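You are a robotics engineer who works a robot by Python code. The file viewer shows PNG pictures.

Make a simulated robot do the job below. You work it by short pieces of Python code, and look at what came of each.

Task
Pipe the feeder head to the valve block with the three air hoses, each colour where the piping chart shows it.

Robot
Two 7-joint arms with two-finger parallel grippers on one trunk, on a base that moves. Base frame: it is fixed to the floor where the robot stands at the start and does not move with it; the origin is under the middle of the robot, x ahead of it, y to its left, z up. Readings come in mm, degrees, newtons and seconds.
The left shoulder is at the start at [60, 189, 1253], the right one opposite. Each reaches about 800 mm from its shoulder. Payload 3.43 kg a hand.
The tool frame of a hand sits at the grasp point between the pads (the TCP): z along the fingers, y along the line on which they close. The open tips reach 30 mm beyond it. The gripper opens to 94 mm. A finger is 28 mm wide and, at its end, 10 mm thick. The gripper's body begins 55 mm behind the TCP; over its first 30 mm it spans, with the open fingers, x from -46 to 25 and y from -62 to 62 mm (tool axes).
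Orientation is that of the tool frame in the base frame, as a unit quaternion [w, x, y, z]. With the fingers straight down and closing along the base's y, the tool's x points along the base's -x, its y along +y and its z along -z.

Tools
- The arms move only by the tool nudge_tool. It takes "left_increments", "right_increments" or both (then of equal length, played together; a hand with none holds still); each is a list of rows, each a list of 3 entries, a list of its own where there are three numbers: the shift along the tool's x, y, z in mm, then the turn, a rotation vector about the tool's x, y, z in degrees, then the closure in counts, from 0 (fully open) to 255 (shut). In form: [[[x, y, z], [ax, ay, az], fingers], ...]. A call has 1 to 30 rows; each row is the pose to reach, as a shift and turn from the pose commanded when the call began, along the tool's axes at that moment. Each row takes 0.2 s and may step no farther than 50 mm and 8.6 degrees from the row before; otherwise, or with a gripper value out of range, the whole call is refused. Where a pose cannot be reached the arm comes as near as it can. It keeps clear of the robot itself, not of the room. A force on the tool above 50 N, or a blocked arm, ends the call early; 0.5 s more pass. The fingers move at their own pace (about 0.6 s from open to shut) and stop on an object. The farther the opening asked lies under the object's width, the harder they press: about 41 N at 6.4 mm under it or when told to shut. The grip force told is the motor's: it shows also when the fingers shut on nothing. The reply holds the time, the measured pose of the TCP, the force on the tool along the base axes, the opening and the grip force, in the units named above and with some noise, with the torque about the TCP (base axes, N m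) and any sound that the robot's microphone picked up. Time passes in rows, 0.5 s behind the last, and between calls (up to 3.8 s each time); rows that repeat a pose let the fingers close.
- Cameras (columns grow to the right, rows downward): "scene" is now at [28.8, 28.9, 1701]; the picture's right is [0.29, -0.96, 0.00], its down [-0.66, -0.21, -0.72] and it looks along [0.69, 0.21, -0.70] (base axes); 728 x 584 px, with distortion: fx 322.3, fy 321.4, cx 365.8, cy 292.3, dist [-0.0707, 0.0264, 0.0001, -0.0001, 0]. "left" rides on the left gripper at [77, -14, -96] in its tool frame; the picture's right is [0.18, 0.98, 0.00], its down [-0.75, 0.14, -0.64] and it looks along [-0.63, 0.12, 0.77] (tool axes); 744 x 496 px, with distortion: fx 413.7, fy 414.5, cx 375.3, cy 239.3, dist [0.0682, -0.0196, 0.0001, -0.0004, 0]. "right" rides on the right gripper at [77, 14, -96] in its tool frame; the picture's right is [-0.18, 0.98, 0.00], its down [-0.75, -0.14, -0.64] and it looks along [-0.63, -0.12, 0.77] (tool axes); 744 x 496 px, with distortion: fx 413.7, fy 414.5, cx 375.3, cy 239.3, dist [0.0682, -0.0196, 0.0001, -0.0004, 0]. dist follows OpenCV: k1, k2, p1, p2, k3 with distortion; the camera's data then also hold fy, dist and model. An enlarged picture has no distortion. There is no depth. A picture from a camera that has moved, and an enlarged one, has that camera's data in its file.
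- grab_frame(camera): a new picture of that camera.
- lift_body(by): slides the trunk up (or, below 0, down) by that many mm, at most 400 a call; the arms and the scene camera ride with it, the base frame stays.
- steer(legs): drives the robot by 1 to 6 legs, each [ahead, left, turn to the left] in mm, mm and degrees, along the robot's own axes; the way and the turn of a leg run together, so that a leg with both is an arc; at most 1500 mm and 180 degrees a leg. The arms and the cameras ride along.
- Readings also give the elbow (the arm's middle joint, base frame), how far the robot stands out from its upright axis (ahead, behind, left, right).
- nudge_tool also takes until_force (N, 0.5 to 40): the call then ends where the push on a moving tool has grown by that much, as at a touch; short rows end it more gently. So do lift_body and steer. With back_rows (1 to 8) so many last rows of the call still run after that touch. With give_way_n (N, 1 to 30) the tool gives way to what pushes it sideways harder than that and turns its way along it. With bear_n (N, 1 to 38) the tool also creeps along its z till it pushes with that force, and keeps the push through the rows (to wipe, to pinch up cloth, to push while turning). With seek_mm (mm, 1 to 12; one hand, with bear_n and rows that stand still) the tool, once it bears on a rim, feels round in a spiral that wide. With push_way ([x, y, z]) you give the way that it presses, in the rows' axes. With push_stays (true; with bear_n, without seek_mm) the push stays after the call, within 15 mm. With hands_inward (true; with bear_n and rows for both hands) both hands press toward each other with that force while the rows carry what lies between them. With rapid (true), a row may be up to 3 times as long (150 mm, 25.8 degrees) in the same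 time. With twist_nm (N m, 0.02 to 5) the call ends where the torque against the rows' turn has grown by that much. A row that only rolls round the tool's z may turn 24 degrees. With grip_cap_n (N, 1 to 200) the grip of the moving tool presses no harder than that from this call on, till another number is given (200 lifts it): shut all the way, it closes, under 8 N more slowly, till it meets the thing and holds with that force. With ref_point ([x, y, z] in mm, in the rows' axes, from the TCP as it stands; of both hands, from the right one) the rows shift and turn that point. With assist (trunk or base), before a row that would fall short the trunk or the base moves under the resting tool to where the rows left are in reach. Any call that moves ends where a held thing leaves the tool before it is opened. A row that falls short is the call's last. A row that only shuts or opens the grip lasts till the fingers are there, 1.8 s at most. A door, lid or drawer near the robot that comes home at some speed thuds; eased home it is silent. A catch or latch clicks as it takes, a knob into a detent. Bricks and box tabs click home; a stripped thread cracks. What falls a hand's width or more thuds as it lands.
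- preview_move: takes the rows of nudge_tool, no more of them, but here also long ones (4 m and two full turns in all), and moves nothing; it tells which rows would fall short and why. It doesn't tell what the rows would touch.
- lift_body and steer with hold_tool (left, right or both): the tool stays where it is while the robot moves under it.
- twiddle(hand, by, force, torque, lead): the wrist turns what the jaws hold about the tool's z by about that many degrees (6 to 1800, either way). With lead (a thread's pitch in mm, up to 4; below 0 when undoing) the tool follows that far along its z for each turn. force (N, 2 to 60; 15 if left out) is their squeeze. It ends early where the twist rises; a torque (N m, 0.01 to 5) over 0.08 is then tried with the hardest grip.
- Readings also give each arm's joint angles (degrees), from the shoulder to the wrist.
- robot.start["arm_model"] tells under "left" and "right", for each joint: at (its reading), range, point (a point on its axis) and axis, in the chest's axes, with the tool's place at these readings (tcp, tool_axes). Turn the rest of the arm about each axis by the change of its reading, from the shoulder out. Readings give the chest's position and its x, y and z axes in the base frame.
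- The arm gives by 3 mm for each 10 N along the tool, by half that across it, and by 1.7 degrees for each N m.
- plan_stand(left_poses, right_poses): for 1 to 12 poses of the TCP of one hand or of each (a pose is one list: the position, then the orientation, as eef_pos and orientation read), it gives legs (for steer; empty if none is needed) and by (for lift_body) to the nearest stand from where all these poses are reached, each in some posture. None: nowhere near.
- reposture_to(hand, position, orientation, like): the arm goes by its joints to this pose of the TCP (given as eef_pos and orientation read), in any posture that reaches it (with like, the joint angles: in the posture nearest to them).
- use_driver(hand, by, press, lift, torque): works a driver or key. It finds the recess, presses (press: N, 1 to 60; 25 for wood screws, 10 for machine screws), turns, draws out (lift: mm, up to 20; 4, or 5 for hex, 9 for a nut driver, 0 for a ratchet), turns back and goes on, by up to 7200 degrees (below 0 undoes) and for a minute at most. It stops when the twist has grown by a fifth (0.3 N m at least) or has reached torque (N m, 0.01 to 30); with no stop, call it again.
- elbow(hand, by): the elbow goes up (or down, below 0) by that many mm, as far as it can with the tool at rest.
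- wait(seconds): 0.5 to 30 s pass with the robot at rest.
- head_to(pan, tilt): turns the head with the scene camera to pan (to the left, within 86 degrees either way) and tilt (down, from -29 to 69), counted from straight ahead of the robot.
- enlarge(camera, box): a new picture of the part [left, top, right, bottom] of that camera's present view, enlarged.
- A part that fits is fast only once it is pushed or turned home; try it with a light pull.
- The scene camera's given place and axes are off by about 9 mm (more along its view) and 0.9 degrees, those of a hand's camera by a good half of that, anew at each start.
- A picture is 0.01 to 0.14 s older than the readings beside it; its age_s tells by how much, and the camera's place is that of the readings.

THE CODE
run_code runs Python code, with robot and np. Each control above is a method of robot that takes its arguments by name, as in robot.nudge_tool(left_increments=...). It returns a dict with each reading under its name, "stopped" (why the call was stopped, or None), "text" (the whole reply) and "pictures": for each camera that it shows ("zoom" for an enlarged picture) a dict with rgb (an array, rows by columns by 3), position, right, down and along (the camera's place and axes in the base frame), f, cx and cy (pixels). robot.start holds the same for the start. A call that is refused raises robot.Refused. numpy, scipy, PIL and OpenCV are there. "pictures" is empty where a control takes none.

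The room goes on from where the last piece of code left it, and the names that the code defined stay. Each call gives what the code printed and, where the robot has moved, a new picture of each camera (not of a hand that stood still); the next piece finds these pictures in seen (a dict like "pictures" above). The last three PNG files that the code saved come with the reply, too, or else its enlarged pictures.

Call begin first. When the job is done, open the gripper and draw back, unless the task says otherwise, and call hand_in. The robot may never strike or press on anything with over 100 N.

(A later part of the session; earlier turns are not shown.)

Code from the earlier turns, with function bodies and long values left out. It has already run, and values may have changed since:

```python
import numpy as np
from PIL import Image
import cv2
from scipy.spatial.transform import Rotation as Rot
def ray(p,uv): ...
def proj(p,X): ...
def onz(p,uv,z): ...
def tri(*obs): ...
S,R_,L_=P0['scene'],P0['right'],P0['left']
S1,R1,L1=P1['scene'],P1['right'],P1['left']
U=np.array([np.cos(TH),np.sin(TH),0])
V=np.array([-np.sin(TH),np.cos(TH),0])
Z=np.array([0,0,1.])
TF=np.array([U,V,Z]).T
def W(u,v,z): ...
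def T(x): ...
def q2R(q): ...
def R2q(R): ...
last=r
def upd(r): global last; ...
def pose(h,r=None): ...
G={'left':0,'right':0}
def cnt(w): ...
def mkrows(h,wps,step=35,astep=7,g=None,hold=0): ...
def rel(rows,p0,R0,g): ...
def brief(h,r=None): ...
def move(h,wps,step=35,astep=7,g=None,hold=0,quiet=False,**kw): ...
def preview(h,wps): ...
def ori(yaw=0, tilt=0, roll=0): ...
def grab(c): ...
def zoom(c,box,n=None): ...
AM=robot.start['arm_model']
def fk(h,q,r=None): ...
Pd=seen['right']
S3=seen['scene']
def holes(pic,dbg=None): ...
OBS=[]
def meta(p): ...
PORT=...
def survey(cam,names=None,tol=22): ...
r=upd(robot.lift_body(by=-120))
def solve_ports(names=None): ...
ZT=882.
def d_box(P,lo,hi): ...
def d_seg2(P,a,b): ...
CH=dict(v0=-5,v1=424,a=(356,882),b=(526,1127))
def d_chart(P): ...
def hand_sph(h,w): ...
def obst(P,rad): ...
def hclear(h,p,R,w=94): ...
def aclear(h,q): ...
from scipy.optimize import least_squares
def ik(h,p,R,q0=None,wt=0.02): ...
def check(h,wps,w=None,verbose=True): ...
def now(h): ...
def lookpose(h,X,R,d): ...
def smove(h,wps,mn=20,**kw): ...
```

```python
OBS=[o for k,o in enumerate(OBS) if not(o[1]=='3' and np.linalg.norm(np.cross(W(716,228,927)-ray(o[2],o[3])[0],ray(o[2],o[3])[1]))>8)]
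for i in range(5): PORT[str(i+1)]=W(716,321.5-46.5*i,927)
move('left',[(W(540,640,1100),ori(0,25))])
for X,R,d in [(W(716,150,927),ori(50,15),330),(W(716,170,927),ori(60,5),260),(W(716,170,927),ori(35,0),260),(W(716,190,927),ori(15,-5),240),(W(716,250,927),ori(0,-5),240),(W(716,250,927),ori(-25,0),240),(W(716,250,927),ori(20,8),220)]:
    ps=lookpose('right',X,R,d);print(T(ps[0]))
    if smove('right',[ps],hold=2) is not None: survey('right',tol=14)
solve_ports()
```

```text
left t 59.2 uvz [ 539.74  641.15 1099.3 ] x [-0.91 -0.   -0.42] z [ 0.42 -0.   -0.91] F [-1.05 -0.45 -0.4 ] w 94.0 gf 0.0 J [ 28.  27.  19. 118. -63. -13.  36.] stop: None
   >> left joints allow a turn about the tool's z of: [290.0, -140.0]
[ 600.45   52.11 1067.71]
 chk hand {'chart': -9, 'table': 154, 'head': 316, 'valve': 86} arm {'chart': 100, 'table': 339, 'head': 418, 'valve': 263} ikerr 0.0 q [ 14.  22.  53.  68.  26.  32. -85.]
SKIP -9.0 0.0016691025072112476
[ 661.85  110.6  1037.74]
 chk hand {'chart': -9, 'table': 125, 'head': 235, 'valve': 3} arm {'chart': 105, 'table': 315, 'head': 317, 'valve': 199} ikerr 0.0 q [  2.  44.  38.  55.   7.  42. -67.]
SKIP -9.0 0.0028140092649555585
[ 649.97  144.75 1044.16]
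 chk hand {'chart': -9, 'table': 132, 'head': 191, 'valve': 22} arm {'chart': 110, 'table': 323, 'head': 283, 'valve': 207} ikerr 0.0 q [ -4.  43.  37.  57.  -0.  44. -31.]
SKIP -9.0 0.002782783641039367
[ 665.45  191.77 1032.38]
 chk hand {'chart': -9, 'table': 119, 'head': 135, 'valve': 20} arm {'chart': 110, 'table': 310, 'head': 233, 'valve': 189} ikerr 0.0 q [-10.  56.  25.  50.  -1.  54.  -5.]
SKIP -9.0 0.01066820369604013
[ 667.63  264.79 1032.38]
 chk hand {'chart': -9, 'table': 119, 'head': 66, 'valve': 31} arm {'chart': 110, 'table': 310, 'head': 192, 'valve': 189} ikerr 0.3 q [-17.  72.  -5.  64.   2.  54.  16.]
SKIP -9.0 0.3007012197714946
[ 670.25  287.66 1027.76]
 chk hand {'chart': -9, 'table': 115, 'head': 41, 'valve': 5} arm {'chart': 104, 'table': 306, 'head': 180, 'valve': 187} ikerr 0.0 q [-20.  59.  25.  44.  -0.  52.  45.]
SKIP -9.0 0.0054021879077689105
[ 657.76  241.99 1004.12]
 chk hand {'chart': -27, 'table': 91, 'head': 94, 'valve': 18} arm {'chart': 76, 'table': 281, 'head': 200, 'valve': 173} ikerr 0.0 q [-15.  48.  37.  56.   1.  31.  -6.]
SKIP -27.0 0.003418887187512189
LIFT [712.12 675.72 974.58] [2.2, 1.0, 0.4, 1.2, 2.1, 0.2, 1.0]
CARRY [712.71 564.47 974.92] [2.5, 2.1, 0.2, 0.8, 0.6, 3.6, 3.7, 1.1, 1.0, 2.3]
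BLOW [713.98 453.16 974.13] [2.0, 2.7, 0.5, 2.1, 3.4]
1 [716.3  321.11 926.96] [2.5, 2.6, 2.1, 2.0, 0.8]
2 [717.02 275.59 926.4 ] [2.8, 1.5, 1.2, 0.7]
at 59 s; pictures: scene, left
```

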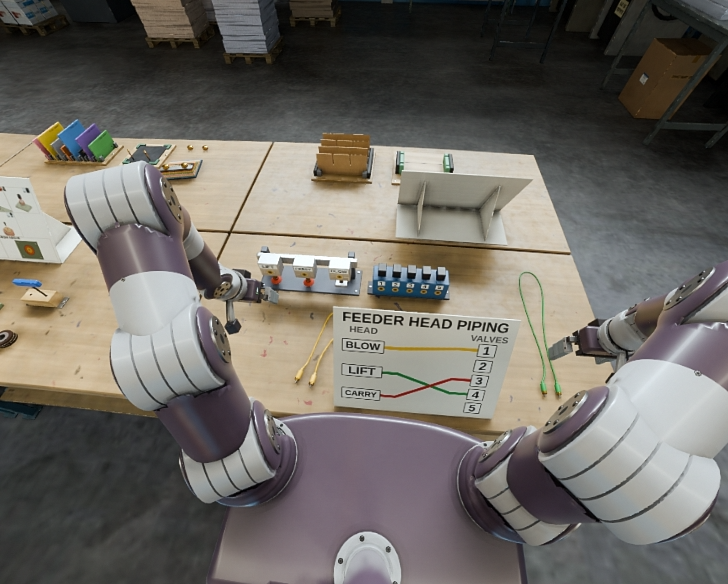

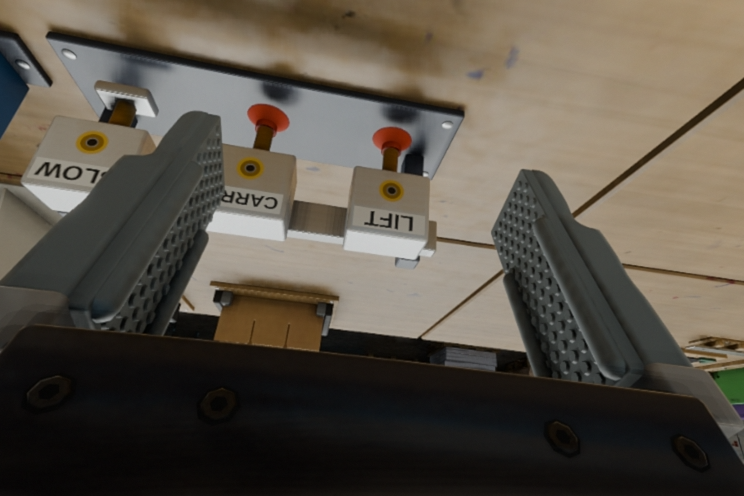

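```python
smove('right',[(W(600,-140,1110),ori(20,10)),(W(630,-80,1090),ori(55,10))],hold=2);survey('right',tol=14)
for X,R,d in [(W(716,150,927),ori(65,20),330),(W(716,170,927),ori(60,5),290),(W(716,170,927),ori(35,0),275),(W(716,190,927),ori(15,-3),260),(W(716,250,927),ori(0,-3),255),(W(716,230,927),ori(-25,0),265),(W(716,220,927),ori(25,8),240)]:
    ps=lookpose('right',X,R,d);print(T(ps[0]))
    if smove('right',[ps],hold=2,mn=18) is not None: survey('right',tol=14)
solve_ports()
```

```text
chk hand {'chart': 63, 'table': 176, 'head': 436, 'valve': 176} arm {'chart': 166, 'table': 365, 'head': 522, 'valve': 316} ikerr 0.0 q [ 26.  39.  36.  55.  13.  49. -90.]
right t 62.2 uvz [ 630.26  -81.29 1090.2 ] x [-0.56 -0.81 -0.17] z [ 0.1   0.14 -0.98] F [0.22 0.05 0.  ] w 94.2 gf 0.1 J [ 27.  39.  36.  55.  13.  49. -90.] stop: None
   >> right joints allow a turn about the tool's z of: [260.0, -80.0]
 now hand {'chart': 64, 'table': 176, 'head': 437, 'valve': 176} arm {'chart': 167, 'table': 365, 'head': 524, 'valve': 318}
right {'2': (np.float64(3.9), np.float64(20.2)), '3': (np.float64(4.2), np.float64(20.0)), '4': (np.float64(4.9), np.float64(19.7)), '5': (np.float64(6.0), np.float64(19.6))}
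[ 624.78   14.93 1054.16]
 chk hand {'chart': 22, 'table': 140, 'head': 351, 'valve': 82} arm {'chart': 100, 'table': 320, 'head': 452, 'valve': 255} ikerr 0.0 q [  20.   35.   46.   59.   30.   43. -108.]
right t 63.4 uvz [ 625.97   15.31 1052.1 ] x [-0.4  -0.85 -0.34] z [ 0.14  0.31 -0.94] F [-1.45  0.79  0.3 ] w 94.2 gf 0.0 J [  20.   36.   45.   59.   30.   43. -108.] stop: None
   >> right joints allow a turn about the tool's z of: [280.0, -70.0]
 now hand {'chart': 22, 'table': 138, 'head': 350, 'valve': 81} arm {'chart': 100, 'table': 318, 'head': 452, 'valve': 253}
right {'1': (np.float64(2.1), np.float64(19.7)), '2': (np.float64(2.1), np.float64(19.5)), '3': (np.float64(2.6), np.float64(19.4)), '4': (np.float64(3.4), np.float64(19.3)), '5': (np.float64(4.8), np.float64(19.3))}
[ 649.29   96.05 1060.77]
 chk hand {'chart': 33, 'table': 141, 'head': 260, 'valve': 28} arm {'chart': 107, 'table': 326, 'head': 344, 'valve': 225} ikerr 0.0 q [  3.  38.  39.  59.   7.  42. -68.]
right t 64.9 uvz [ 649.5    96.91 1062.3 ] x [-0.5  -0.86 -0.08] z [ 0.04  0.07 -1.  ] F [ 1.07  0.55 -0.3 ] w 94.2 gf 0.0 J [  4.  38.  38.  61.   7.  41. -68.] stop: None
   >> right joints allow a turn about the tool's z of: [240.0, -100.0]
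 now hand {'chart': 46, 'table': 149, 'head': 259, 'valve': 30} arm {'chart': 136, 'table': 341, 'head': 344, 'valve': 227}
right {'1': (np.float64(2.1), np.float64(20.1)), '2': (np.float64(2.9), np.float64(19.7)), '3': (np.float64(4.2), np.float64(19.4)), '4': (np.float64(6.0), np.float64(19.3)), '5': (np.float64(8.2), np.float64(19.5))}
[ 642.06  141.41 1056.45]
 chk hand {'chart': 25, 'table': 144, 'head': 201, 'valve': 30} arm {'chart': 133, 'table': 335, 'head': 296, 'valve': 221} ikerr 0.0 q [ -4.  39.  37.  60.  -0.  43. -31.]
right t 66.7 uvz [ 641.46  139.82 1057.4 ] x [-0.82 -0.58  0.  ] z [-0.  0. -1.] F [-0.01 -0.82  0.4 ] w 94.2 gf 0.1 J [ -3.  39.  37.  61.   0.  43. -32.] stop: None
   >> right joints allow a turn about the tool's z of: [200.0, -140.0]
 now hand {'chart': 26, 'table': 145, 'head': 203, 'valve': 37} arm {'chart': 134, 'table': 337, 'head': 298, 'valve': 223}
right {'2': (np.float64(3.5), np.float64(20.3)), '3': (np.float64(5.3), np.float64(19.8)), '4': (np.float64(7.3), np.float64(19.5)), '5': (np.float64(9.5), np.float64(19.7))}
[ 651.33  190.47 1047.59]
 chk hand {'chart': 26, 'table': 135, 'head': 147, 'valve': 36} arm {'chart': 134, 'table': 326, 'head': 250, 'valve': 208} ikerr 0.0 q [-9. 47. 32. 54. -0. 49. -5.]
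right t 67.9 uvz [ 649.57  192.79 1046.5 ] x [-0.97 -0.25  0.05] z [-0.05 -0.02 -1.  ] F [-0.03 -0.1  -0.6 ] w 94.2 gf 0.0 J [-10.  46.  32.  55.  -1.  49.  -5.] stop: None
   >> right joints allow a turn about the tool's z of: [170.0, -160.0]
 now hand {'chart': 26, 'table': 133, 'head': 145, 'valve': 38} arm {'chart': 134, 'table': 326, 'head': 249, 'valve': 209}
right {'2': (np.float64(4.4), np.float64(20.3)), '3': (np.float64(6.4), np.float64(19.9)), '4': (np.float64(8.5), np.float64(19.7)), '5': (np.float64(10.3), np.float64(20.0))}
[ 656.24  266.59 1043.35]
 chk hand {'chart': 28, 'table': 130, 'head': 74, 'valve': 40} arm {'chart': 131, 'table': 322, 'head': 204, 'valve': 203} ikerr 0.0 q [-17.  54.  28.  48.   1.  53.  17.]
right t 69.8 uvz [ 659.08  264.61 1043.7 ] x [-1.   -0.01  0.05] z [-0.05 -0.   -1.  ] F [ 0.61  0.36 -0.1 ] w 94.2 gf 0.0 J [-17.  55.  24.  50.   1.  53.  16.] stop: None
   >> right joints allow a turn about the tool's z of: [150.0, -180.0]
 now hand {'chart': 35, 'table': 131, 'head': 74, 'valve': 40} arm {'chart': 133, 'table': 322, 'head': 205, 'valve': 203}
right {'1': (np.float64(2.3), np.float64(20.5)), '2': (np.float64(4.0), np.float64(20.0)), '3': (np.float64(5.6), np.float64(19.9)), '4': (np.float64(7.1), np.float64(20.3))}
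[ 658.84  276.29 1048.26]
 chk hand {'chart': 36, 'table': 132, 'head': 62, 'valve': 23} arm {'chart': 133, 'table': 324, 'head': 205, 'valve': 205} ikerr 0.0 q [-19.  53.  26.  52.  -0.  49.  44.]
right t 71.0 uvz [ 657.94  276.48 1048.1 ] x [-0.9   0.43  0.  ] z [ 0.    0.01 -1.  ] F [0.15 0.17 0.  ] w 94.2 gf 0.1 J [-18.  52.  26.  53.   0.  48.  43.] stop: None
   >> right joints allow a turn about the tool's z of: [120.0, -210.0]
 now hand {'chart': 42, 'table': 135, 'head': 62, 'valve': 24} arm {'chart': 134, 'table': 328, 'head': 208, 'valve': 211}
right {'1': (np.float64(4.0), np.float64(21.8)), '2': (np.float64(5.8), np.float64(20.5)), '3': (np.float64(7.2), np.float64(20.0)), '4': (np.float64(8.5), np.float64(20.1)), '5': (np.float64(9.5), np.float64(20.4))}
[ 645.55  203.47 1018.8 ]
 chk hand {'chart': 1, 'table': 105, 'head': 72, 'valve': 27} arm {'chart': 89, 'table': 295, 'head': 209, 'valve': 191} ikerr 0.0 q [-10.  43.  38.  64.   4.  28. -19.]
SKIP 1.965395934459707 0.005150108444053165
LIFT [712.12 675.72 974.58] [2.2, 1.0, 0.4, 1.2, 2.1, 0.2, 1.0]
CARRY [712.71 564.47 974.92] [2.5, 2.1, 0.2, 0.8, 0.6, 3.6, 3.7, 1.1, 1.0, 2.3]
BLOW [713.98 453.16 974.13] [2.0, 2.7, 0.5, 2.1, 3.4]
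1 [716.26 322.34 927.5 ] [2.6, 3.2, 2.0, 1.5, 1.4, 2.2, 1.8, 1.4, 3.2]
2 [717.38 277.75 927.43] [3.0, 2.0, 1.7, 2.4, 3.0, 1.7, 1.2, 1.0, 1.5, 1.4, 3.2]
3 [718.83 233.7  926.63] [3.2, 2.4, 1.1, 0.7, 0.8, 1.2, 0.9, 2.1]
4 [719.23 188.64 926.92] [3.5, 2.3, 1.2, 0.6, 0.9, 1.3, 0.9, 2.0]
5 [721.2  144.55 925.61] [1.4, 0.4, 0.5, 0.4, 0.1, 1.7]
at 71 s; pictures: scene, right, 174_zoom.png, 175_zoom.png, 176_zoom.png
```

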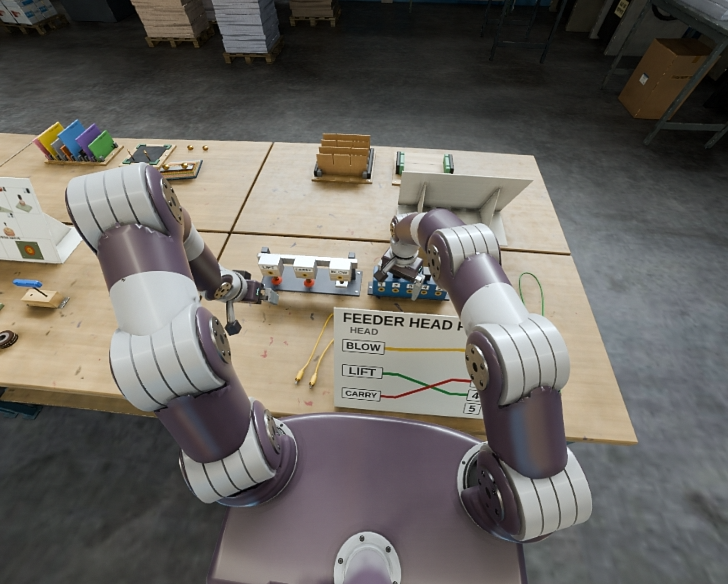

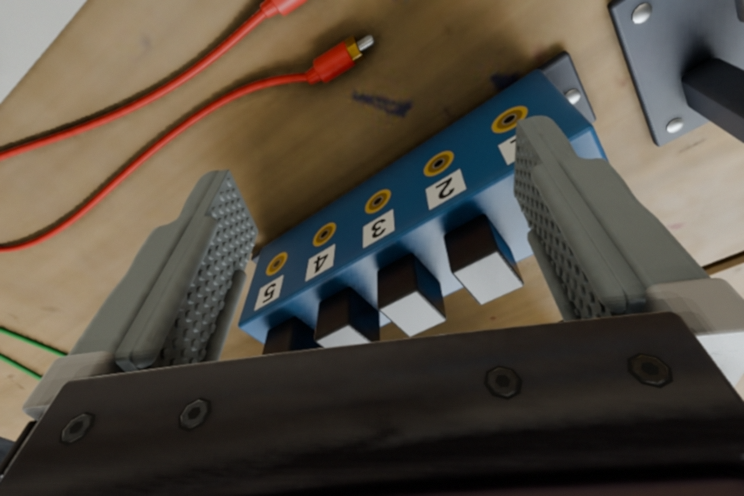

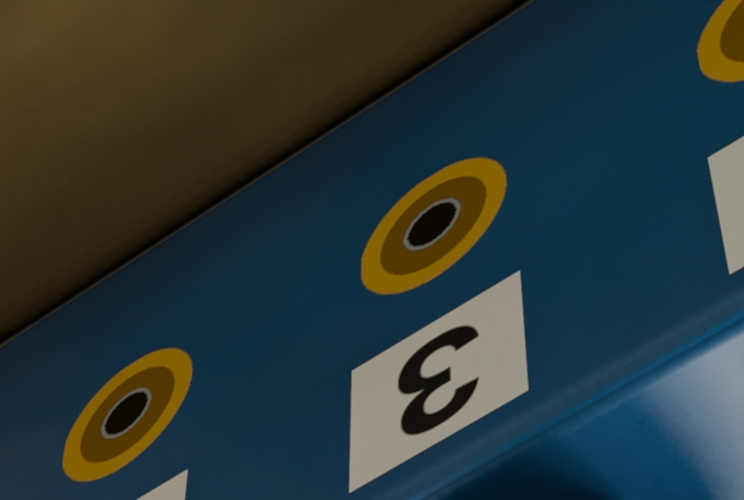

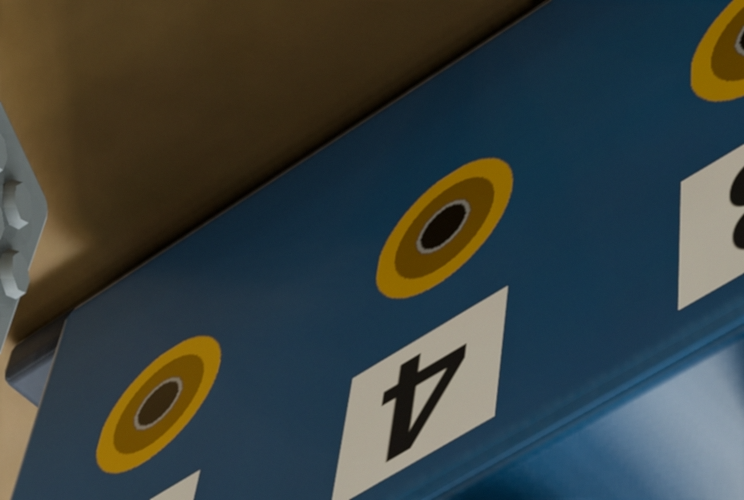

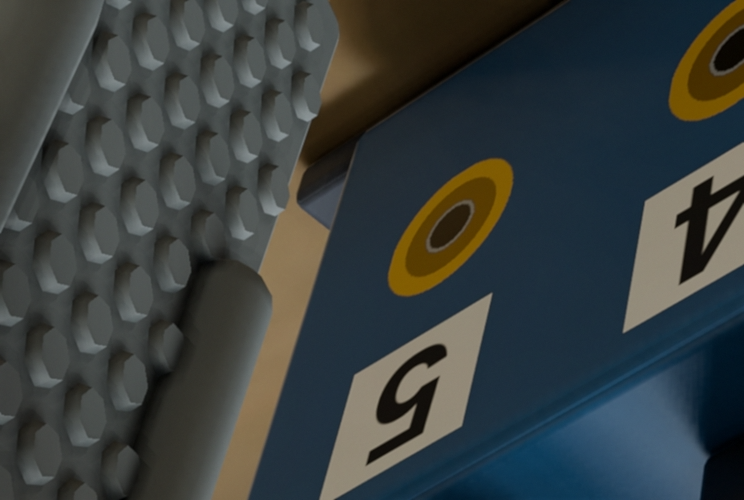

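```python
CAL={'left':np.zeros(6),'right':np.zeros(6),'scene':np.zeros(6)}
def fix(p,cam,c=None):
    c=CAL[cam] if c is None else c
    M=np.array([p['right'],p['down'],p['along']]).T
    u_,_,vt=np.linalg.svd(M);M=u_@vt
    M2=M@Rot.from_rotvec(np.radians(c[3:])).as_matrix()
    q=dict(p);q['position']=np.array(p['position'])+M@c[:3];q['right'],q['down'],q['along']=M2.T
    return q
def BA(verbose=True):
    names=[n for n in PORT if sum(o[1]==n for o in OBS)>=2];ob=[o for o in OBS if o[1] in names]
    views=sorted({(o[0],o[4]) for o in ob})
    def f(x,raw=False):
        cal={'left':x[:6],'right':x[6:12]};X=dict(zip(names,x[12:12+3*len(names)].reshape(-1,3)));dv=dict(zip(views,x[12+3*len(names):].reshape(-1,3)));res=[]
        for cam,n,p,uv,t in ob:
            q=fix(p,cam,cal[cam]);d=X[n]-q['position']-dv[(cam,t)]
            zc=d@q['along'];res+=[(d@q['right']-zc*(uv[0]-p['cx'])/p['f'])/.3,(d@q['down']-zc*(uv[1]-p['cy'])/p['f'])/.3]
        if raw:return np.array(res).reshape(-1,2)*.3
        return np.r_[res,x[:3]/3,x[3:6]/.4,x[6:9]/3,x[9:12]/.4,x[12+3*len(names):]/.5]
    x0=np.r_[CAL['left'],CAL['right'],np.concatenate([PORT[n] for n in names]),np.zeros(3*len(views))]
    s=least_squares(f,x0,loss='soft_l1');x=s.x;cov=np.linalg.inv(s.jac.T@s.jac);sd=np.sqrt(np.diag(cov))
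    CAL['left'],CAL['right']=x[:6],x[6:12]
    print('L',x[:6],sd[:6]);print('R',x[6:12],sd[6:12])
    for i,n in enumerate(names):PORT[n]=x[12+3*i:15+3*i];print(n,T(PORT[n]),sd[12+3*i:15+3*i])
    rr=f(x,True);print('rms',rr.std(),'max',np.abs(rr).max());
    if verbose: print(x[12+3*len(names):].reshape(-1,3).T)
BA()
```

```text
L [ 1.46 -2.23  7.92  0.02  0.2   0.15] [0.93 1.46 1.15 0.11 0.12 0.12]
R [ 0.64 -0.95  2.3   0.13  0.26  0.05] [1.06 1.21 1.68 0.14 0.17 0.16]
LIFT [713.02 677.18 971.4 ] [0.77 0.8  1.52]
CARRY [714.56 566.84 971.09] [0.68 0.65 1.48]
BLOW [715.75 456.7  971.09] [0.7  0.6  1.53]
1 [717.76 326.64 923.37] [0.67 0.54 1.6 ]
2 [718.41 281.65 923.29] [0.58 0.54 1.57]
3 [718.99 236.53 923.36] [0.52 0.54 1.54]
4 [719.59 191.49 923.37] [0.5  0.56 1.52]
5 [720.28 146.52 923.35] [0.52 0.62 1.52]
rms 0.12335558908450497 max 1.0522541628969435
[[-0.61 -0.02  0.13  0.17 -0.17 -0.16  0.54 -0.4   0.19  0.29 -0.73  0.25  0.22 -0.04 -0.38  0.24  0.05]
 [-0.39  0.86 -0.27 -0.73  0.42 -0.92  0.18  0.11 -0.02  0.96 -0.06  0.18 -0.01 -0.15 -0.27  1.02 -0.25]
 [-0.29 -0.51  0.1   0.04 -0.23  0.63 -0.24  0.68  0.35 -0.2  -0.21  0.21  0.42 -0.16 -0.26 -0.08  0.14]]
at 71 s; pictures: none, as the robot has not moved
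```

```python
def fz(cam,box,n=None): return fix(zoom(cam,box,n),cam)
def fg(cam): return fix(grab(cam),cam)
def zat(cam,X,mm=40,n=None,p=None):
    p=p or fg(cam);uv=proj(p,X);d=(X-p['position'])@p['along'];H,Wd=p['rgb'].shape[:2]
    hw=min(p['f']*mm/d,Wd/2);hh=hw*H/Wd
    x0=np.clip(uv[0]-hw,0,Wd-2*hw);y0=np.clip(uv[1]-hh,0,H-2*hh)
    return fz(cam,[x0,y0,x0+2*hw,y0+2*hh],n)
Pf=fg('right')
za=zat('right',W(643,258,886),45,'a')
smove('right',[(W(650,260,1050),ori(30,-3)),(W(645,275,1030),ori(90,0))],hold=2)
Pg=fg('right')
zb=zat('right',W(643,258,886),45,'b')
zc=zat('right',W(603,262,886),45,'c')
```

```text
chk hand {'chart': 28, 'table': 118, 'head': 65, 'valve': 7} arm {'chart': 113, 'table': 309, 'head': 194, 'valve': 195} ikerr 0.0 q [-19.  52.  28.  55.  -0.  45. -71.]
SKIP 7.904240314221568 0.002107154206654427
at 71 s; pictures: a.png, b.png, c.png
```

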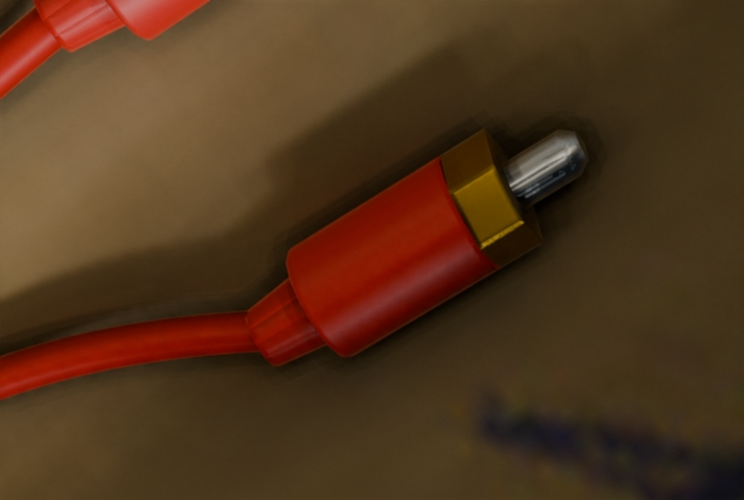

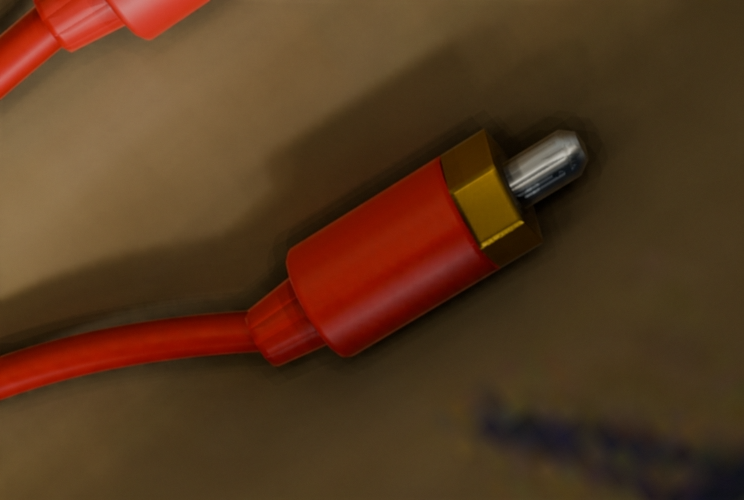

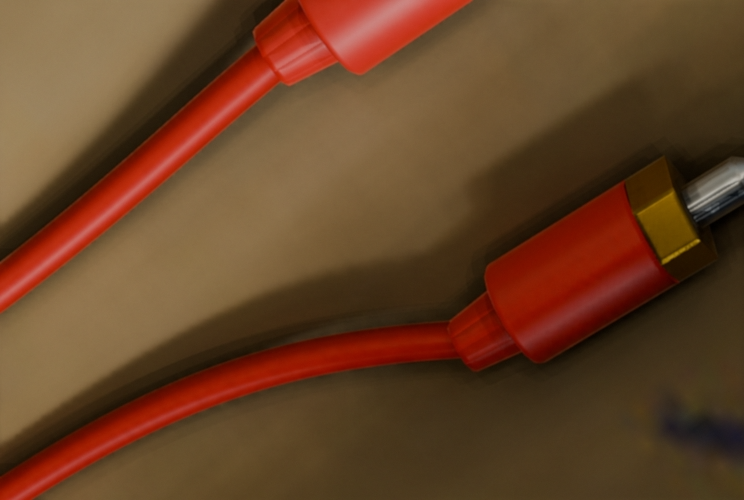

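```python
smove('right',[(W(645,240,1060),ori(20,0)),(W(635,200,1050),ori(85,0))],hold=2)
Pg=fg('right')
zb=zat('right',W(643,258,886),45,'b')
zc=zat('right',W(603,262,886),45,'c')
```

```text
chk hand {'chart': 24, 'table': 138, 'head': 70, 'valve': 25} arm {'chart': 124, 'table': 329, 'head': 212, 'valve': 212} ikerr 0.0 q [-11.  42.  33.  63.  -0.  41. -74.]
right t 75.0 uvz [ 634.68  197.49 1051.4 ] x [-0.09 -1.    0.  ] z [-0. -0. -1.] F [0.69 0.65 0.  ] w 94.2 gf 0.1 J [-10.  42.  32.  64.   0.  41. -75.] stop: None
   >> right joints allow a turn about the tool's z of: [240.0, -90.0]
 now hand {'chart': 43, 'table': 139, 'head': 166, 'valve': 26} arm {'chart': 125, 'table': 330, 'head': 257, 'valve': 219}
at 75 s; pictures: scene, right, b.png, c.png
```

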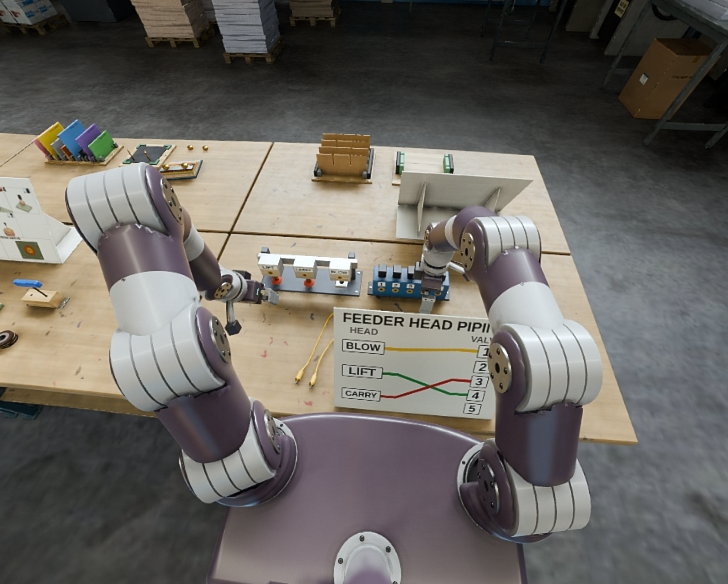

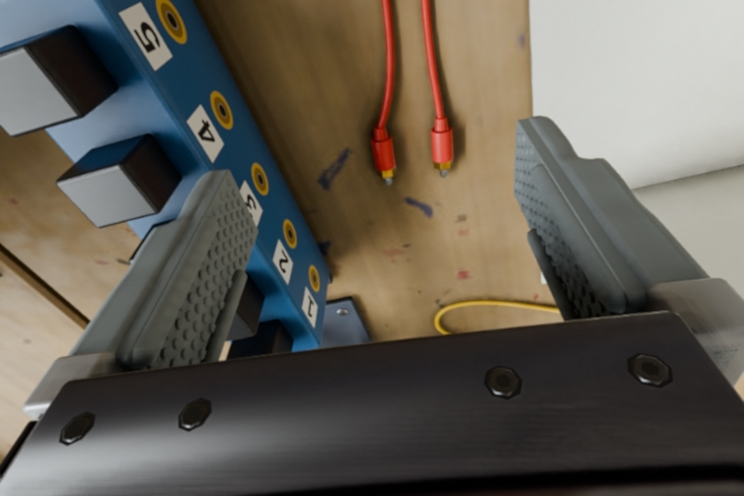

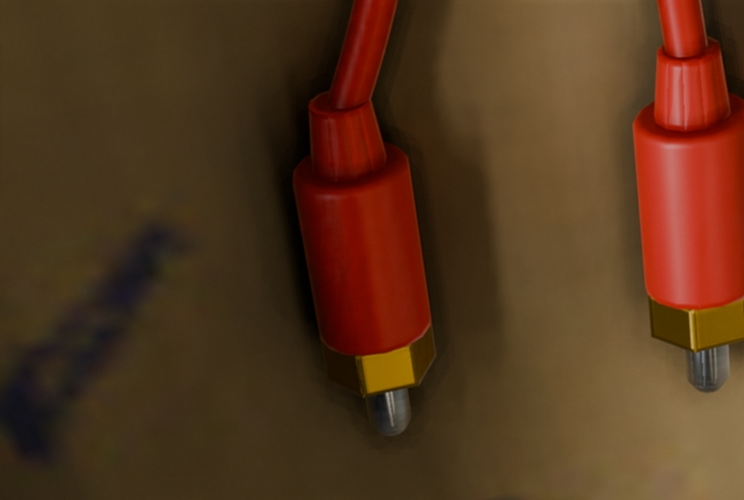

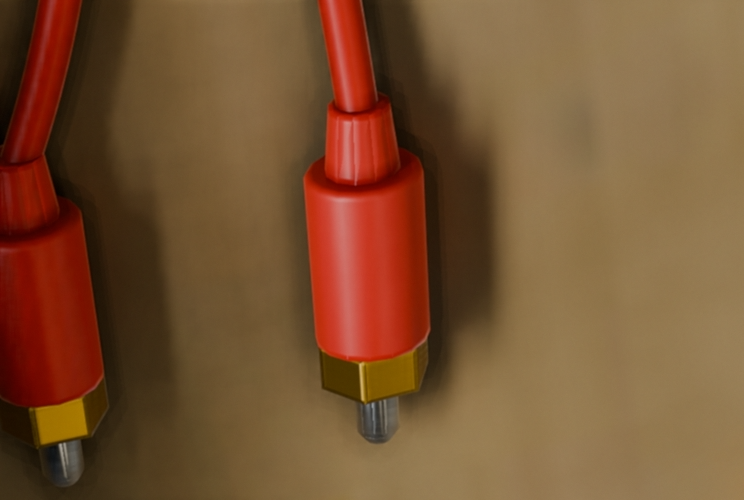

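```python
hx=[]
for a,b in [((454,184),(411,345)),((493,165),(416,383)),((523,222),(364,395)),((481,249),(359,357))]:
    X,e=tri((za,a),(zb,b));print(T(X),e);hx.append(X)
X,e=tri((za,(582,148)),(zb,(391,424)));print('tip',T(X),e)
X,e=tri((za,(262,332)),(zb,(347,103)));print('rear',T(X),e)
print('solenoid4 top corners',[ (T(tri((Pf,a),(Pg,b))[0]),tri((Pf,a),(Pg,b))[1]) for a,b in [((351,323),(160,212)),((316,341),(113,166))]])
print('chart base edge',T(onz(Pg,(529,10),881)),T(onz(Pg,(532,110),881)))
def plugframe(p0,d):
    d=d/np.linalg.norm(d);a=np.cross(d,Z);a/=np.linalg.norm(a);return a,np.cross(a,d)
# s measured from the hex's front face, + toward the tip
PROF=[(11,1.6),(9.5,3),(0,3),(0,7.5),(-6,7.5),(-28,7.5),(-28,5),(-36,4)]
def drawplug(pic,p0,d,n,im=None,prof=None):
    im=pic['rgb'].copy() if im is None else im
    a,b=plugframe(p0,d)
    for s,r in (prof or PROF):
        pts=np.array([proj(pic,p0+d*s+r*(a*np.cos(t)+b*np.sin(t))) for t in np.linspace(0,2*np.pi,25)])
        cv2.polylines(im,[np.round(pts*16).astype(np.int32)],True,(0,255,255),1,cv2.LINE_AA,4)
    if n: Image.fromarray(im).save(n+'.png')
    return im
```

```text
[641.91 270.73 888.14] [0.4, 0.4]
[642.67 275.76 888.81] [0.5, 0.5]
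[649.3  275.02 889.99] [0.7, 0.7]
[648.56 269.32 890.58] [0.8, 0.8]
tip [648.12 284.29 883.05] [0.8, 0.8]
rear [642.07 240.07 883.82] [0.7, 0.7]
solenoid4 top corners [(array([735.82, 204.6 , 993.18]), [1.3, 1.3]), (array([737.38, 178.79, 994.31]), [0.1, 0.1])]
chart base edge [544.46 198.08 881.  ] [544.08 257.24 881.  ]
at 75 s; pictures: none, as the robot has not moved
```

```python
PROF=[(10,1.6),(8.5,2.9),(0,2.9),(0,7),(-5.5,7),(-27.5,7),(-27.5,5),(-35.5,4)]
tip=W(648.2,284.5,883.2);rear=W(642.1,239.8,883.4);d=(tip-rear)/np.linalg.norm(tip-rear);print(np.linalg.norm(tip-rear))
p0=tip-9.8*d
drawplug(za,p0,d,'a');drawplug(zb,p0,d,'b');
```

```text
45.11474260150446
at 75 s; pictures: a.png, b.png
```

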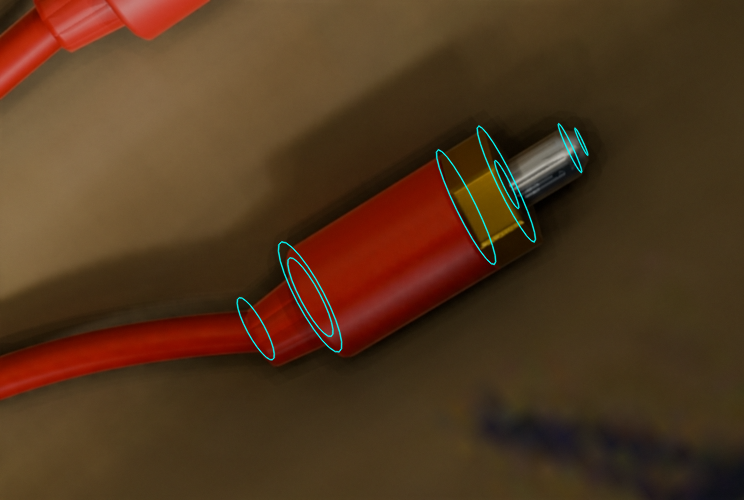

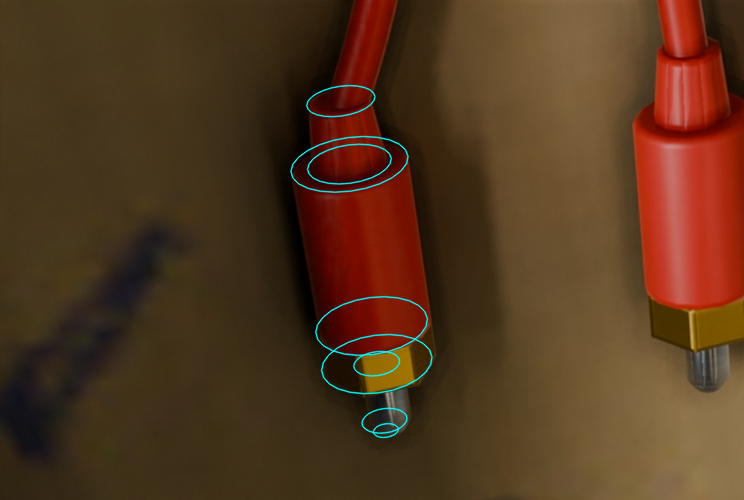

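```python
PROF=[(9.7,1.6),(8.2,2.9),(0,2.9),(0,7),(-6,7),(-27,7),(-27,5),(-35,4)]
ZT=876.;ZP=883.2
smove('right',[(W(640,60,1090),ori(65,5))])
Lf=fix(L_,'left');L1f=fix(L1,'left')
for n,a,b in [('YR',(481,92),(467,148)),('YL',(544,98),(521,156))]:
    t=T(onz(Lf,a,ZP));r_=T(onz(Lf,b,ZP));print(n,t,r_,np.degrees(np.arctan2(*(t-r_)[[1,0]])))
def plen(p,pts):
    X=np.array([T(onz(p,a,ZT+3)) for a in pts]);print(np.round(X[:,:2]).T,np.linalg.norm(np.diff(X,axis=0),axis=1).sum())
plen(Lf,[(467,148),(460,190),(440,232),(412,272),(400,305),(407,322),(425,326),(445,312),(465,262),(485,210),(503,176),(521,156)])
plen(fix(Pd,'right'),[(478,96),(420,101),(340,96),(280,83),(230,77),(200,87),(190,108),(205,130),(250,139),(320,131),(390,123),(440,125),(472,135)])
print('chart TL',T(tri((L1f,(388,314)),(S1,(276,291)),(S3,(337,330)))[0]))
print('chart base L',T(onz(Lf,(387,255),878)),T(onz(L1f,(385,167),878)),'front',T(onz(Lf,(369,27),879)))
print('chart TR',T(onz(fix(Pd,'right'),(26,31),1124)),T(onz(fix(Pd,'right'),(243,69),878)))
smove('left',[(W(450,620,1130),ori(-40,5))],hold=2)
Ph=fg('left')
```

```text
chk hand {'chart': 44, 'table': 152, 'head': 198, 'valve': 31} arm {'chart': 131, 'table': 344, 'head': 281, 'valve': 226} ikerr 0.0 q [  8.  36.  32.  67.   7.  43. -78.]
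right t 77.0 uvz [ 640.38   62.7  1088.3 ] x [-0.42 -0.9  -0.09] z [ 0.04  0.08 -1.  ] F [0.  0.  0.2] w 94.2 gf 0.0 J [  8.  36.  32.  68.   7.  42. -78.] stop: None
   >> right joints allow a turn about the tool's z of: [250.0, -90.0]
 now hand {'chart': 50, 'table': 181, 'head': 306, 'valve': 65} arm {'chart': 152, 'table': 373, 'head': 390, 'valve': 257}
YR [394.4  496.61 883.2 ] [435.73 490.37 883.2 ] 171.41988090637983
YL [402.12 539.91 883.2 ] [445.65 531.52 883.2 ] 169.09649897193975
[[438. 476. 519. 567. 614. 642. 650. 628. 557. 498. 465. 448.]
 [491. 488. 473. 448. 435. 441. 461. 482. 498. 511. 522. 533.]] 455.337994973291
[[604. 600. 584. 563. 551. 557. 576. 601. 616. 617. 619. 628. 644.]
 [246. 185. 101.  40. -11. -45. -63. -55.  -8.  72. 151. 205. 239.]] 651.9247137146389
chart TL [ 516.16  418.75 1127.25]
chart base L [543.92 424.8  878.  ] [540.66 425.01 878.  ] front [350.03 423.35 879.  ]
chart TR [ 505.24   -8.14 1124.  ] [545.2    4.94 878.  ]
 chk hand {'chart': 147, 'table': 196, 'head': 170, 'valve': 285} arm {'chart': 243, 'table': 376, 'head': 328, 'valve': 434} ikerr 1.3 q [  29.   34.  -12.  139. -163.  -18.   95.]
left t 79.3 uvz [ 449.4   619.63 1130.9 ] x [-0.76  0.64 -0.09] z [ 0.07 -0.06 -1.  ] F [-0.1   0.03  0.1 ] w 94.0 gf 0.1 J [  28.   33.  -10.  139. -163.  -17.   96.] stop: None
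   >> left joints allow a turn about the tool's z of: [260.0, -70.0]
 now hand {'chart': 159, 'table': 223, 'head': 227, 'valve': 360} arm {'chart': 261, 'table': 405, 'head': 365, 'valve': 458}
at 79 s; pictures: scene, right, left
```

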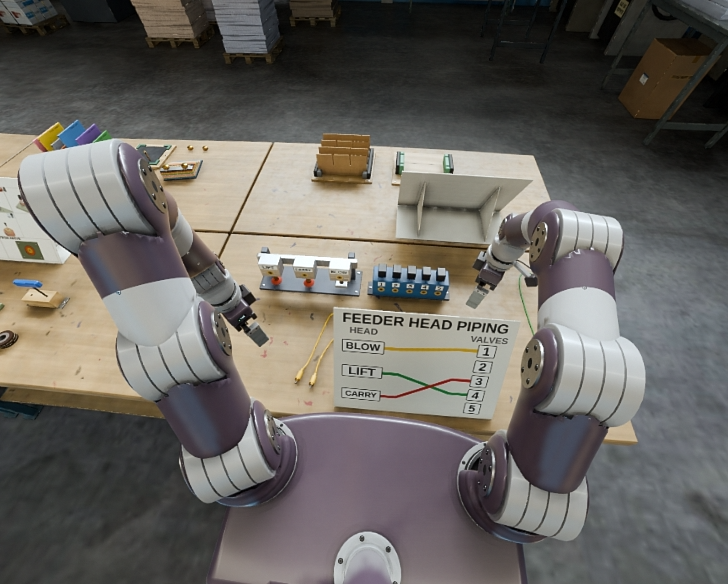

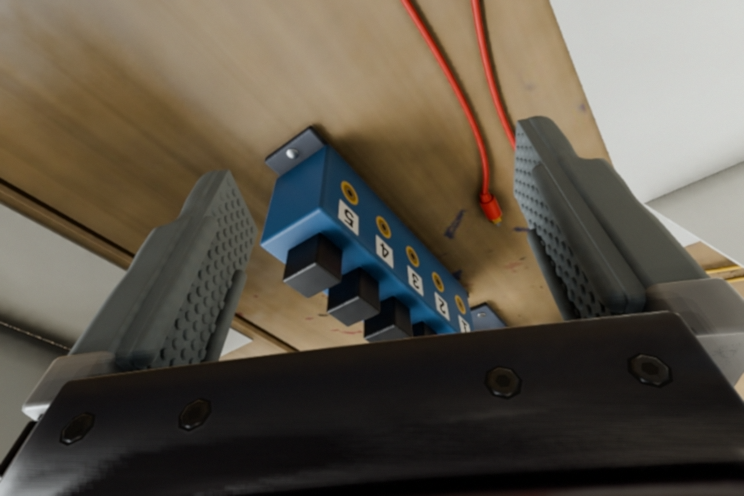

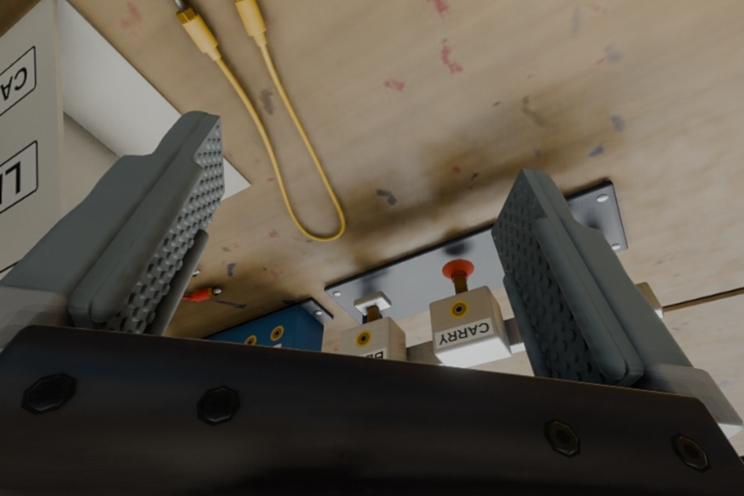

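```python
CH.update(v0=-8,v1=426,a=(349,878),b=(522,1128))
r=upd(robot.reposture_to(hand='left',position=W(450,650,1130).tolist(),orientation=R2q(ori(-30,0)),like=[28,15,35,105,0,25,-60]));brief('left')
smove('left',[(W(460,620,1100),ori(70,0)),(W(450,570,1030),ori(169,0))],hold=2)
Pi=fg('left')
za=zat('left',W(420,520,883),60,'a',Pi)
```

```text
left t 83.2 uvz [ 451.49  649.88 1129.8 ] x [-0.87  0.5   0.  ] z [-0.  0. -1.] F [ 0.55 -0.66 -0.4 ] w 94.0 gf 0.0 J [ 30.  15.  22. 115.   0.  28. -60.] stop: None
 chk hand {'chart': 80, 'table': 124, 'head': 179, 'valve': 266} arm {'chart': 149, 'table': 315, 'head': 286, 'valve': 357} ikerr 0.0 q [ 16.  25.  32. 115.   0.   8. 153.]
left t 90.2 uvz [ 447.97  570.09 1030.9 ] x [ 0.98 -0.2  -0.  ] z [-0. -0. -1.] F [-0.51  0.44  0.1 ] w 94.0 gf 0.1 J [ 16.  23.  34. 114.   0.   8. 152.] stop: None
   >> left joints allow a turn about the tool's z of: [320.0, -20.0]
 now hand {'chart': 81, 'table': 124, 'head': 181, 'valve': 270} arm {'chart': 149, 'table': 314, 'head': 287, 'valve': 358}
at 90 s; pictures: scene, left, a.png
```

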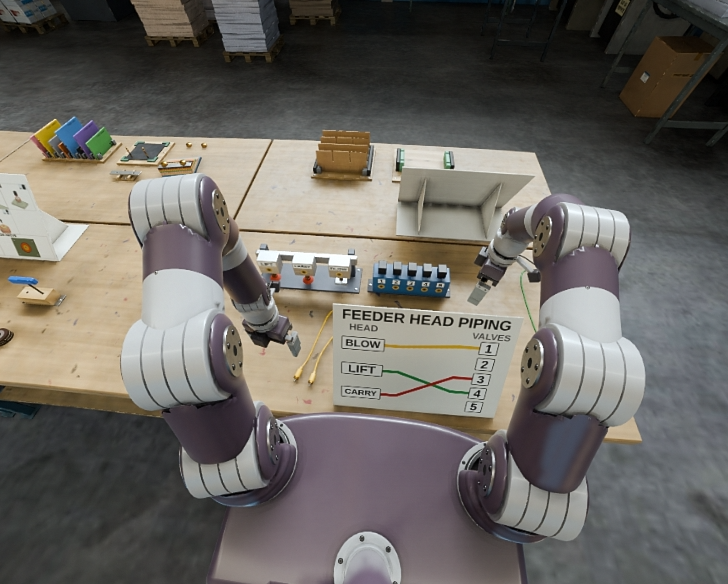

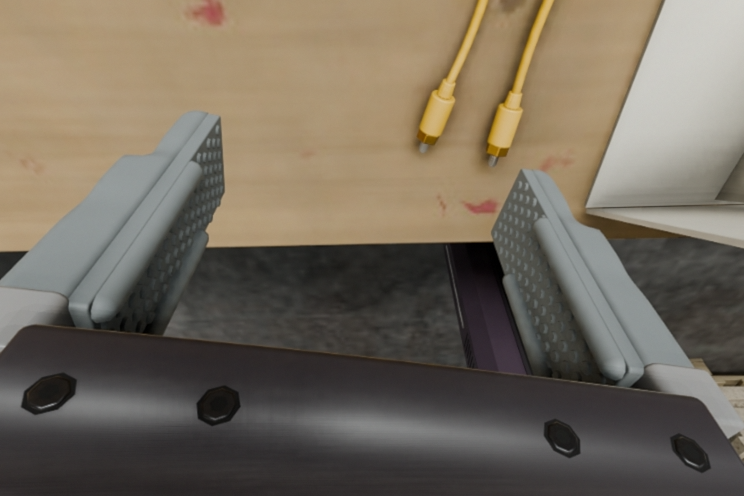

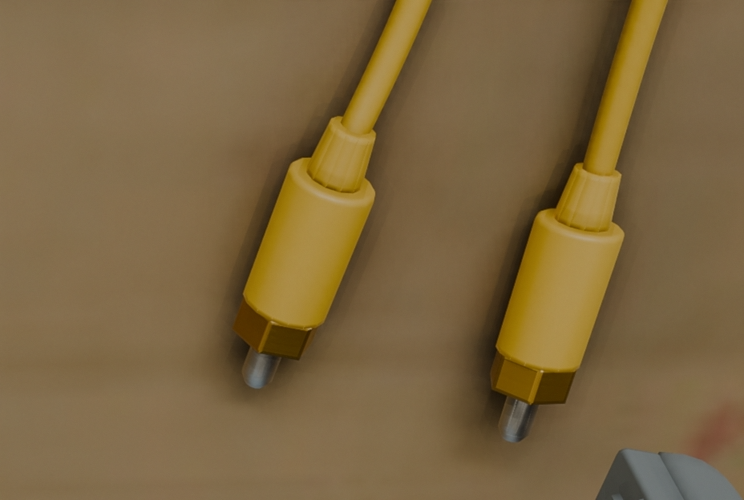

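```python
def plugpose(pic,tip,rear,z=None):
    z=ZP if z is None else z
    t=onz(pic,tip,z);r_=onz(pic,rear,z);L=np.linalg.norm(t-r_);d=(t-r_)/L
    p0=(t+r_)/2+d*12.65
    yaw=np.degrees(np.arctan2(d@V,d@U));print('hexface',T(p0),'yaw %.1f len %.1f'%(yaw,L));return p0,d,yaw
pYL=plugpose(za,(254,382),(353,124));pYR=plugpose(za,(513,435),(599,169))
im=drawplug(za,*pYL[:2],None);drawplug(za,*pYR[:2],'a',im)
def grasp_pose(pl,h=0,s=-16.5):
    p0,d,yaw=pl;g=p0+d*s;g[2]=ZT+30+h;return g,ori(yaw,0)
g,Rg=grasp_pose(pYL,30)
smove('left',[(g+Z*40,Rg),(g,Rg)],g=cnt(30),hold=3,step=20)
Pj=fg('left');zb=zat('left',pYL[0]-pYL[1]*10,45,None,Pj);drawplug(zb,*pYL[:2],'b');
```

```text
hexface [406.32 535.32 883.2 ] yaw 164.0 len 44.8
hexface [396.77 491.17 883.2 ] yaw 173.3 len 46.8
 chk hand {'chart': 40, 'table': 30, 'head': 181, 'valve': 232} arm {'chart': 93, 'table': 221, 'head': 265, 'valve': 313} ikerr 0.0 q [  9.  35.  47. 105.  -1.  -7. 155.]
left t 92.3 uvz [422.02 528.8  933.2 ] x [ 0.96 -0.27  0.  ] z [ 0. -0. -1.] F [ 0.49  0.29 -0.3 ] w 29.9 gf 0.1 J [  9.  22.  61.  98.   2.  -1. 154.] stop: None
   >> left joints allow a turn about the tool's z of: [360.0, -180.0]
 now hand {'chart': 38, 'table': 27, 'head': 183, 'valve': 231} arm {'chart': 92, 'table': 221, 'head': 267, 'valve': 313}
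at 92 s; pictures: scene, left, a.png, b.png
```

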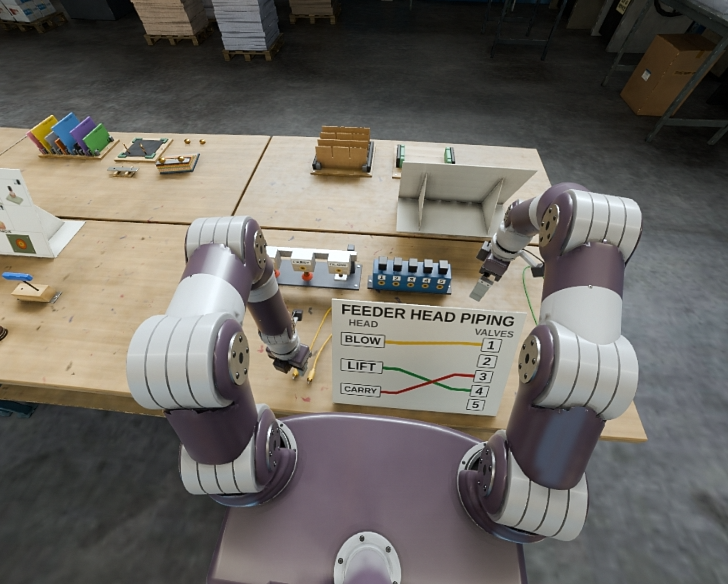

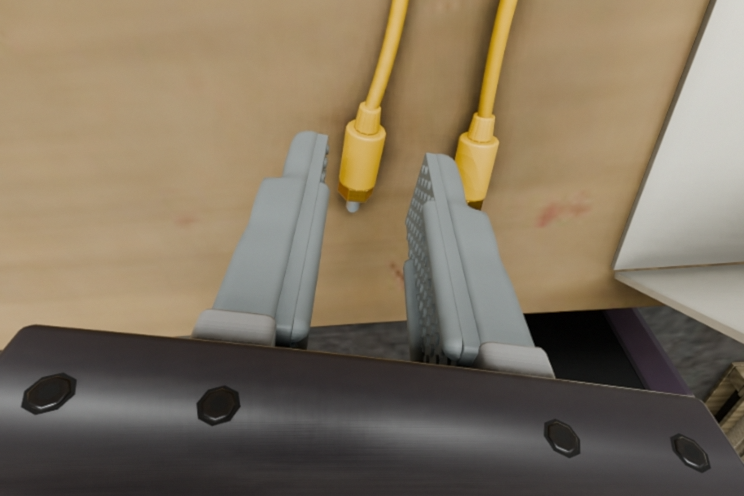

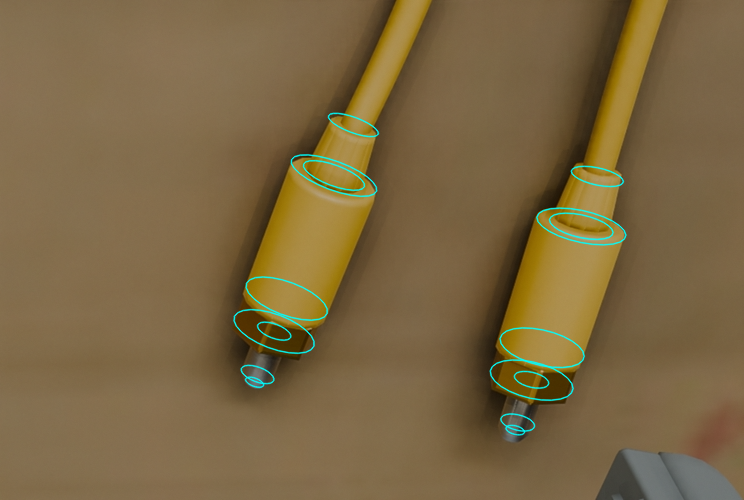

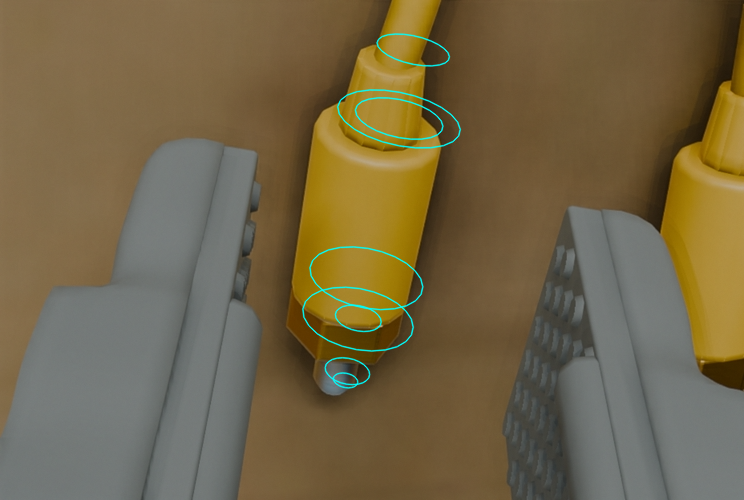

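```python
print(tri((za,(254,382)),(zb,(333,385)))[0]@TF,tri((za,(353,124)),(zb,(393,58)))[0]@TF,last['chest position'])
upd(robot.wait(seconds=0.5));brief('left')
zb2=zat('left',pYL[0]-pYL[1]*10,45,None);drawplug(zb2,*pYL[:2],'b');print(T(zb['position']),T(zb2['position']))
pYL=plugpose(zb,(333,385),(393,58))
g,Rg=grasp_pose(pYL,12)
move('left',[(g,Rg)],step=10,hold=2)
move('left',[(g-Z*18,Rg)],step=1.5,until_force=3)
```

```text
[400.22 538.84 888.98] [443.59 527.46 893.8 ] [31.0, 319.0, 1278.1]
left t 92.8 uvz [421.92 528.82 933.3 ] x [ 0.96 -0.27  0.  ] z [ 0. -0. -1.] F [ 0.7  -0.08  0.  ] w 29.9 gf 0.1 J [  9.  22.  61.  98.   2.  -1. 154.] stop: None
[ 495.69  521.91 1023.39] [ 495.7   521.91 1023.49]
hexface [405.55 537.13 883.2 ] yaw 164.6 len 44.4
left t 93.6 uvz [421.14 533.37 919.5 ] x [ 0.96 -0.27  0.  ] z [ 0. -0. -1.] F [ 0.12  0.07 -0.2 ] w 29.9 gf 0.1 J [ 10.  25.  61.  95.   1.  -2. 153.] stop: None
   >> left joints allow a turn about the tool's z of: [360.0, -180.0]
left t 95.9 uvz [422.46 534.06 909.9 ] x [ 0.96 -0.27  0.  ] z [ 0. -0. -1.] F [0.03 0.51 0.2 ] w 29.9 gf 0.0 J [ 10.  27.  62.  94.   1.  -2. 154.] stop: stopped in row 9 (left hand): the force on the tool changed by as much as was asked; the commanded pose now lies on the row's line, as far along as the tool got
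   >> left joints allow a turn about the tool's z of: [360.0, -180.0]
   >> stopped in row 9 (left hand): the force on the tool changed by as much as was asked; the commanded pose now lies on the row's line, as far along as the tool got
at 96 s; pictures: scene, left, b.png
```

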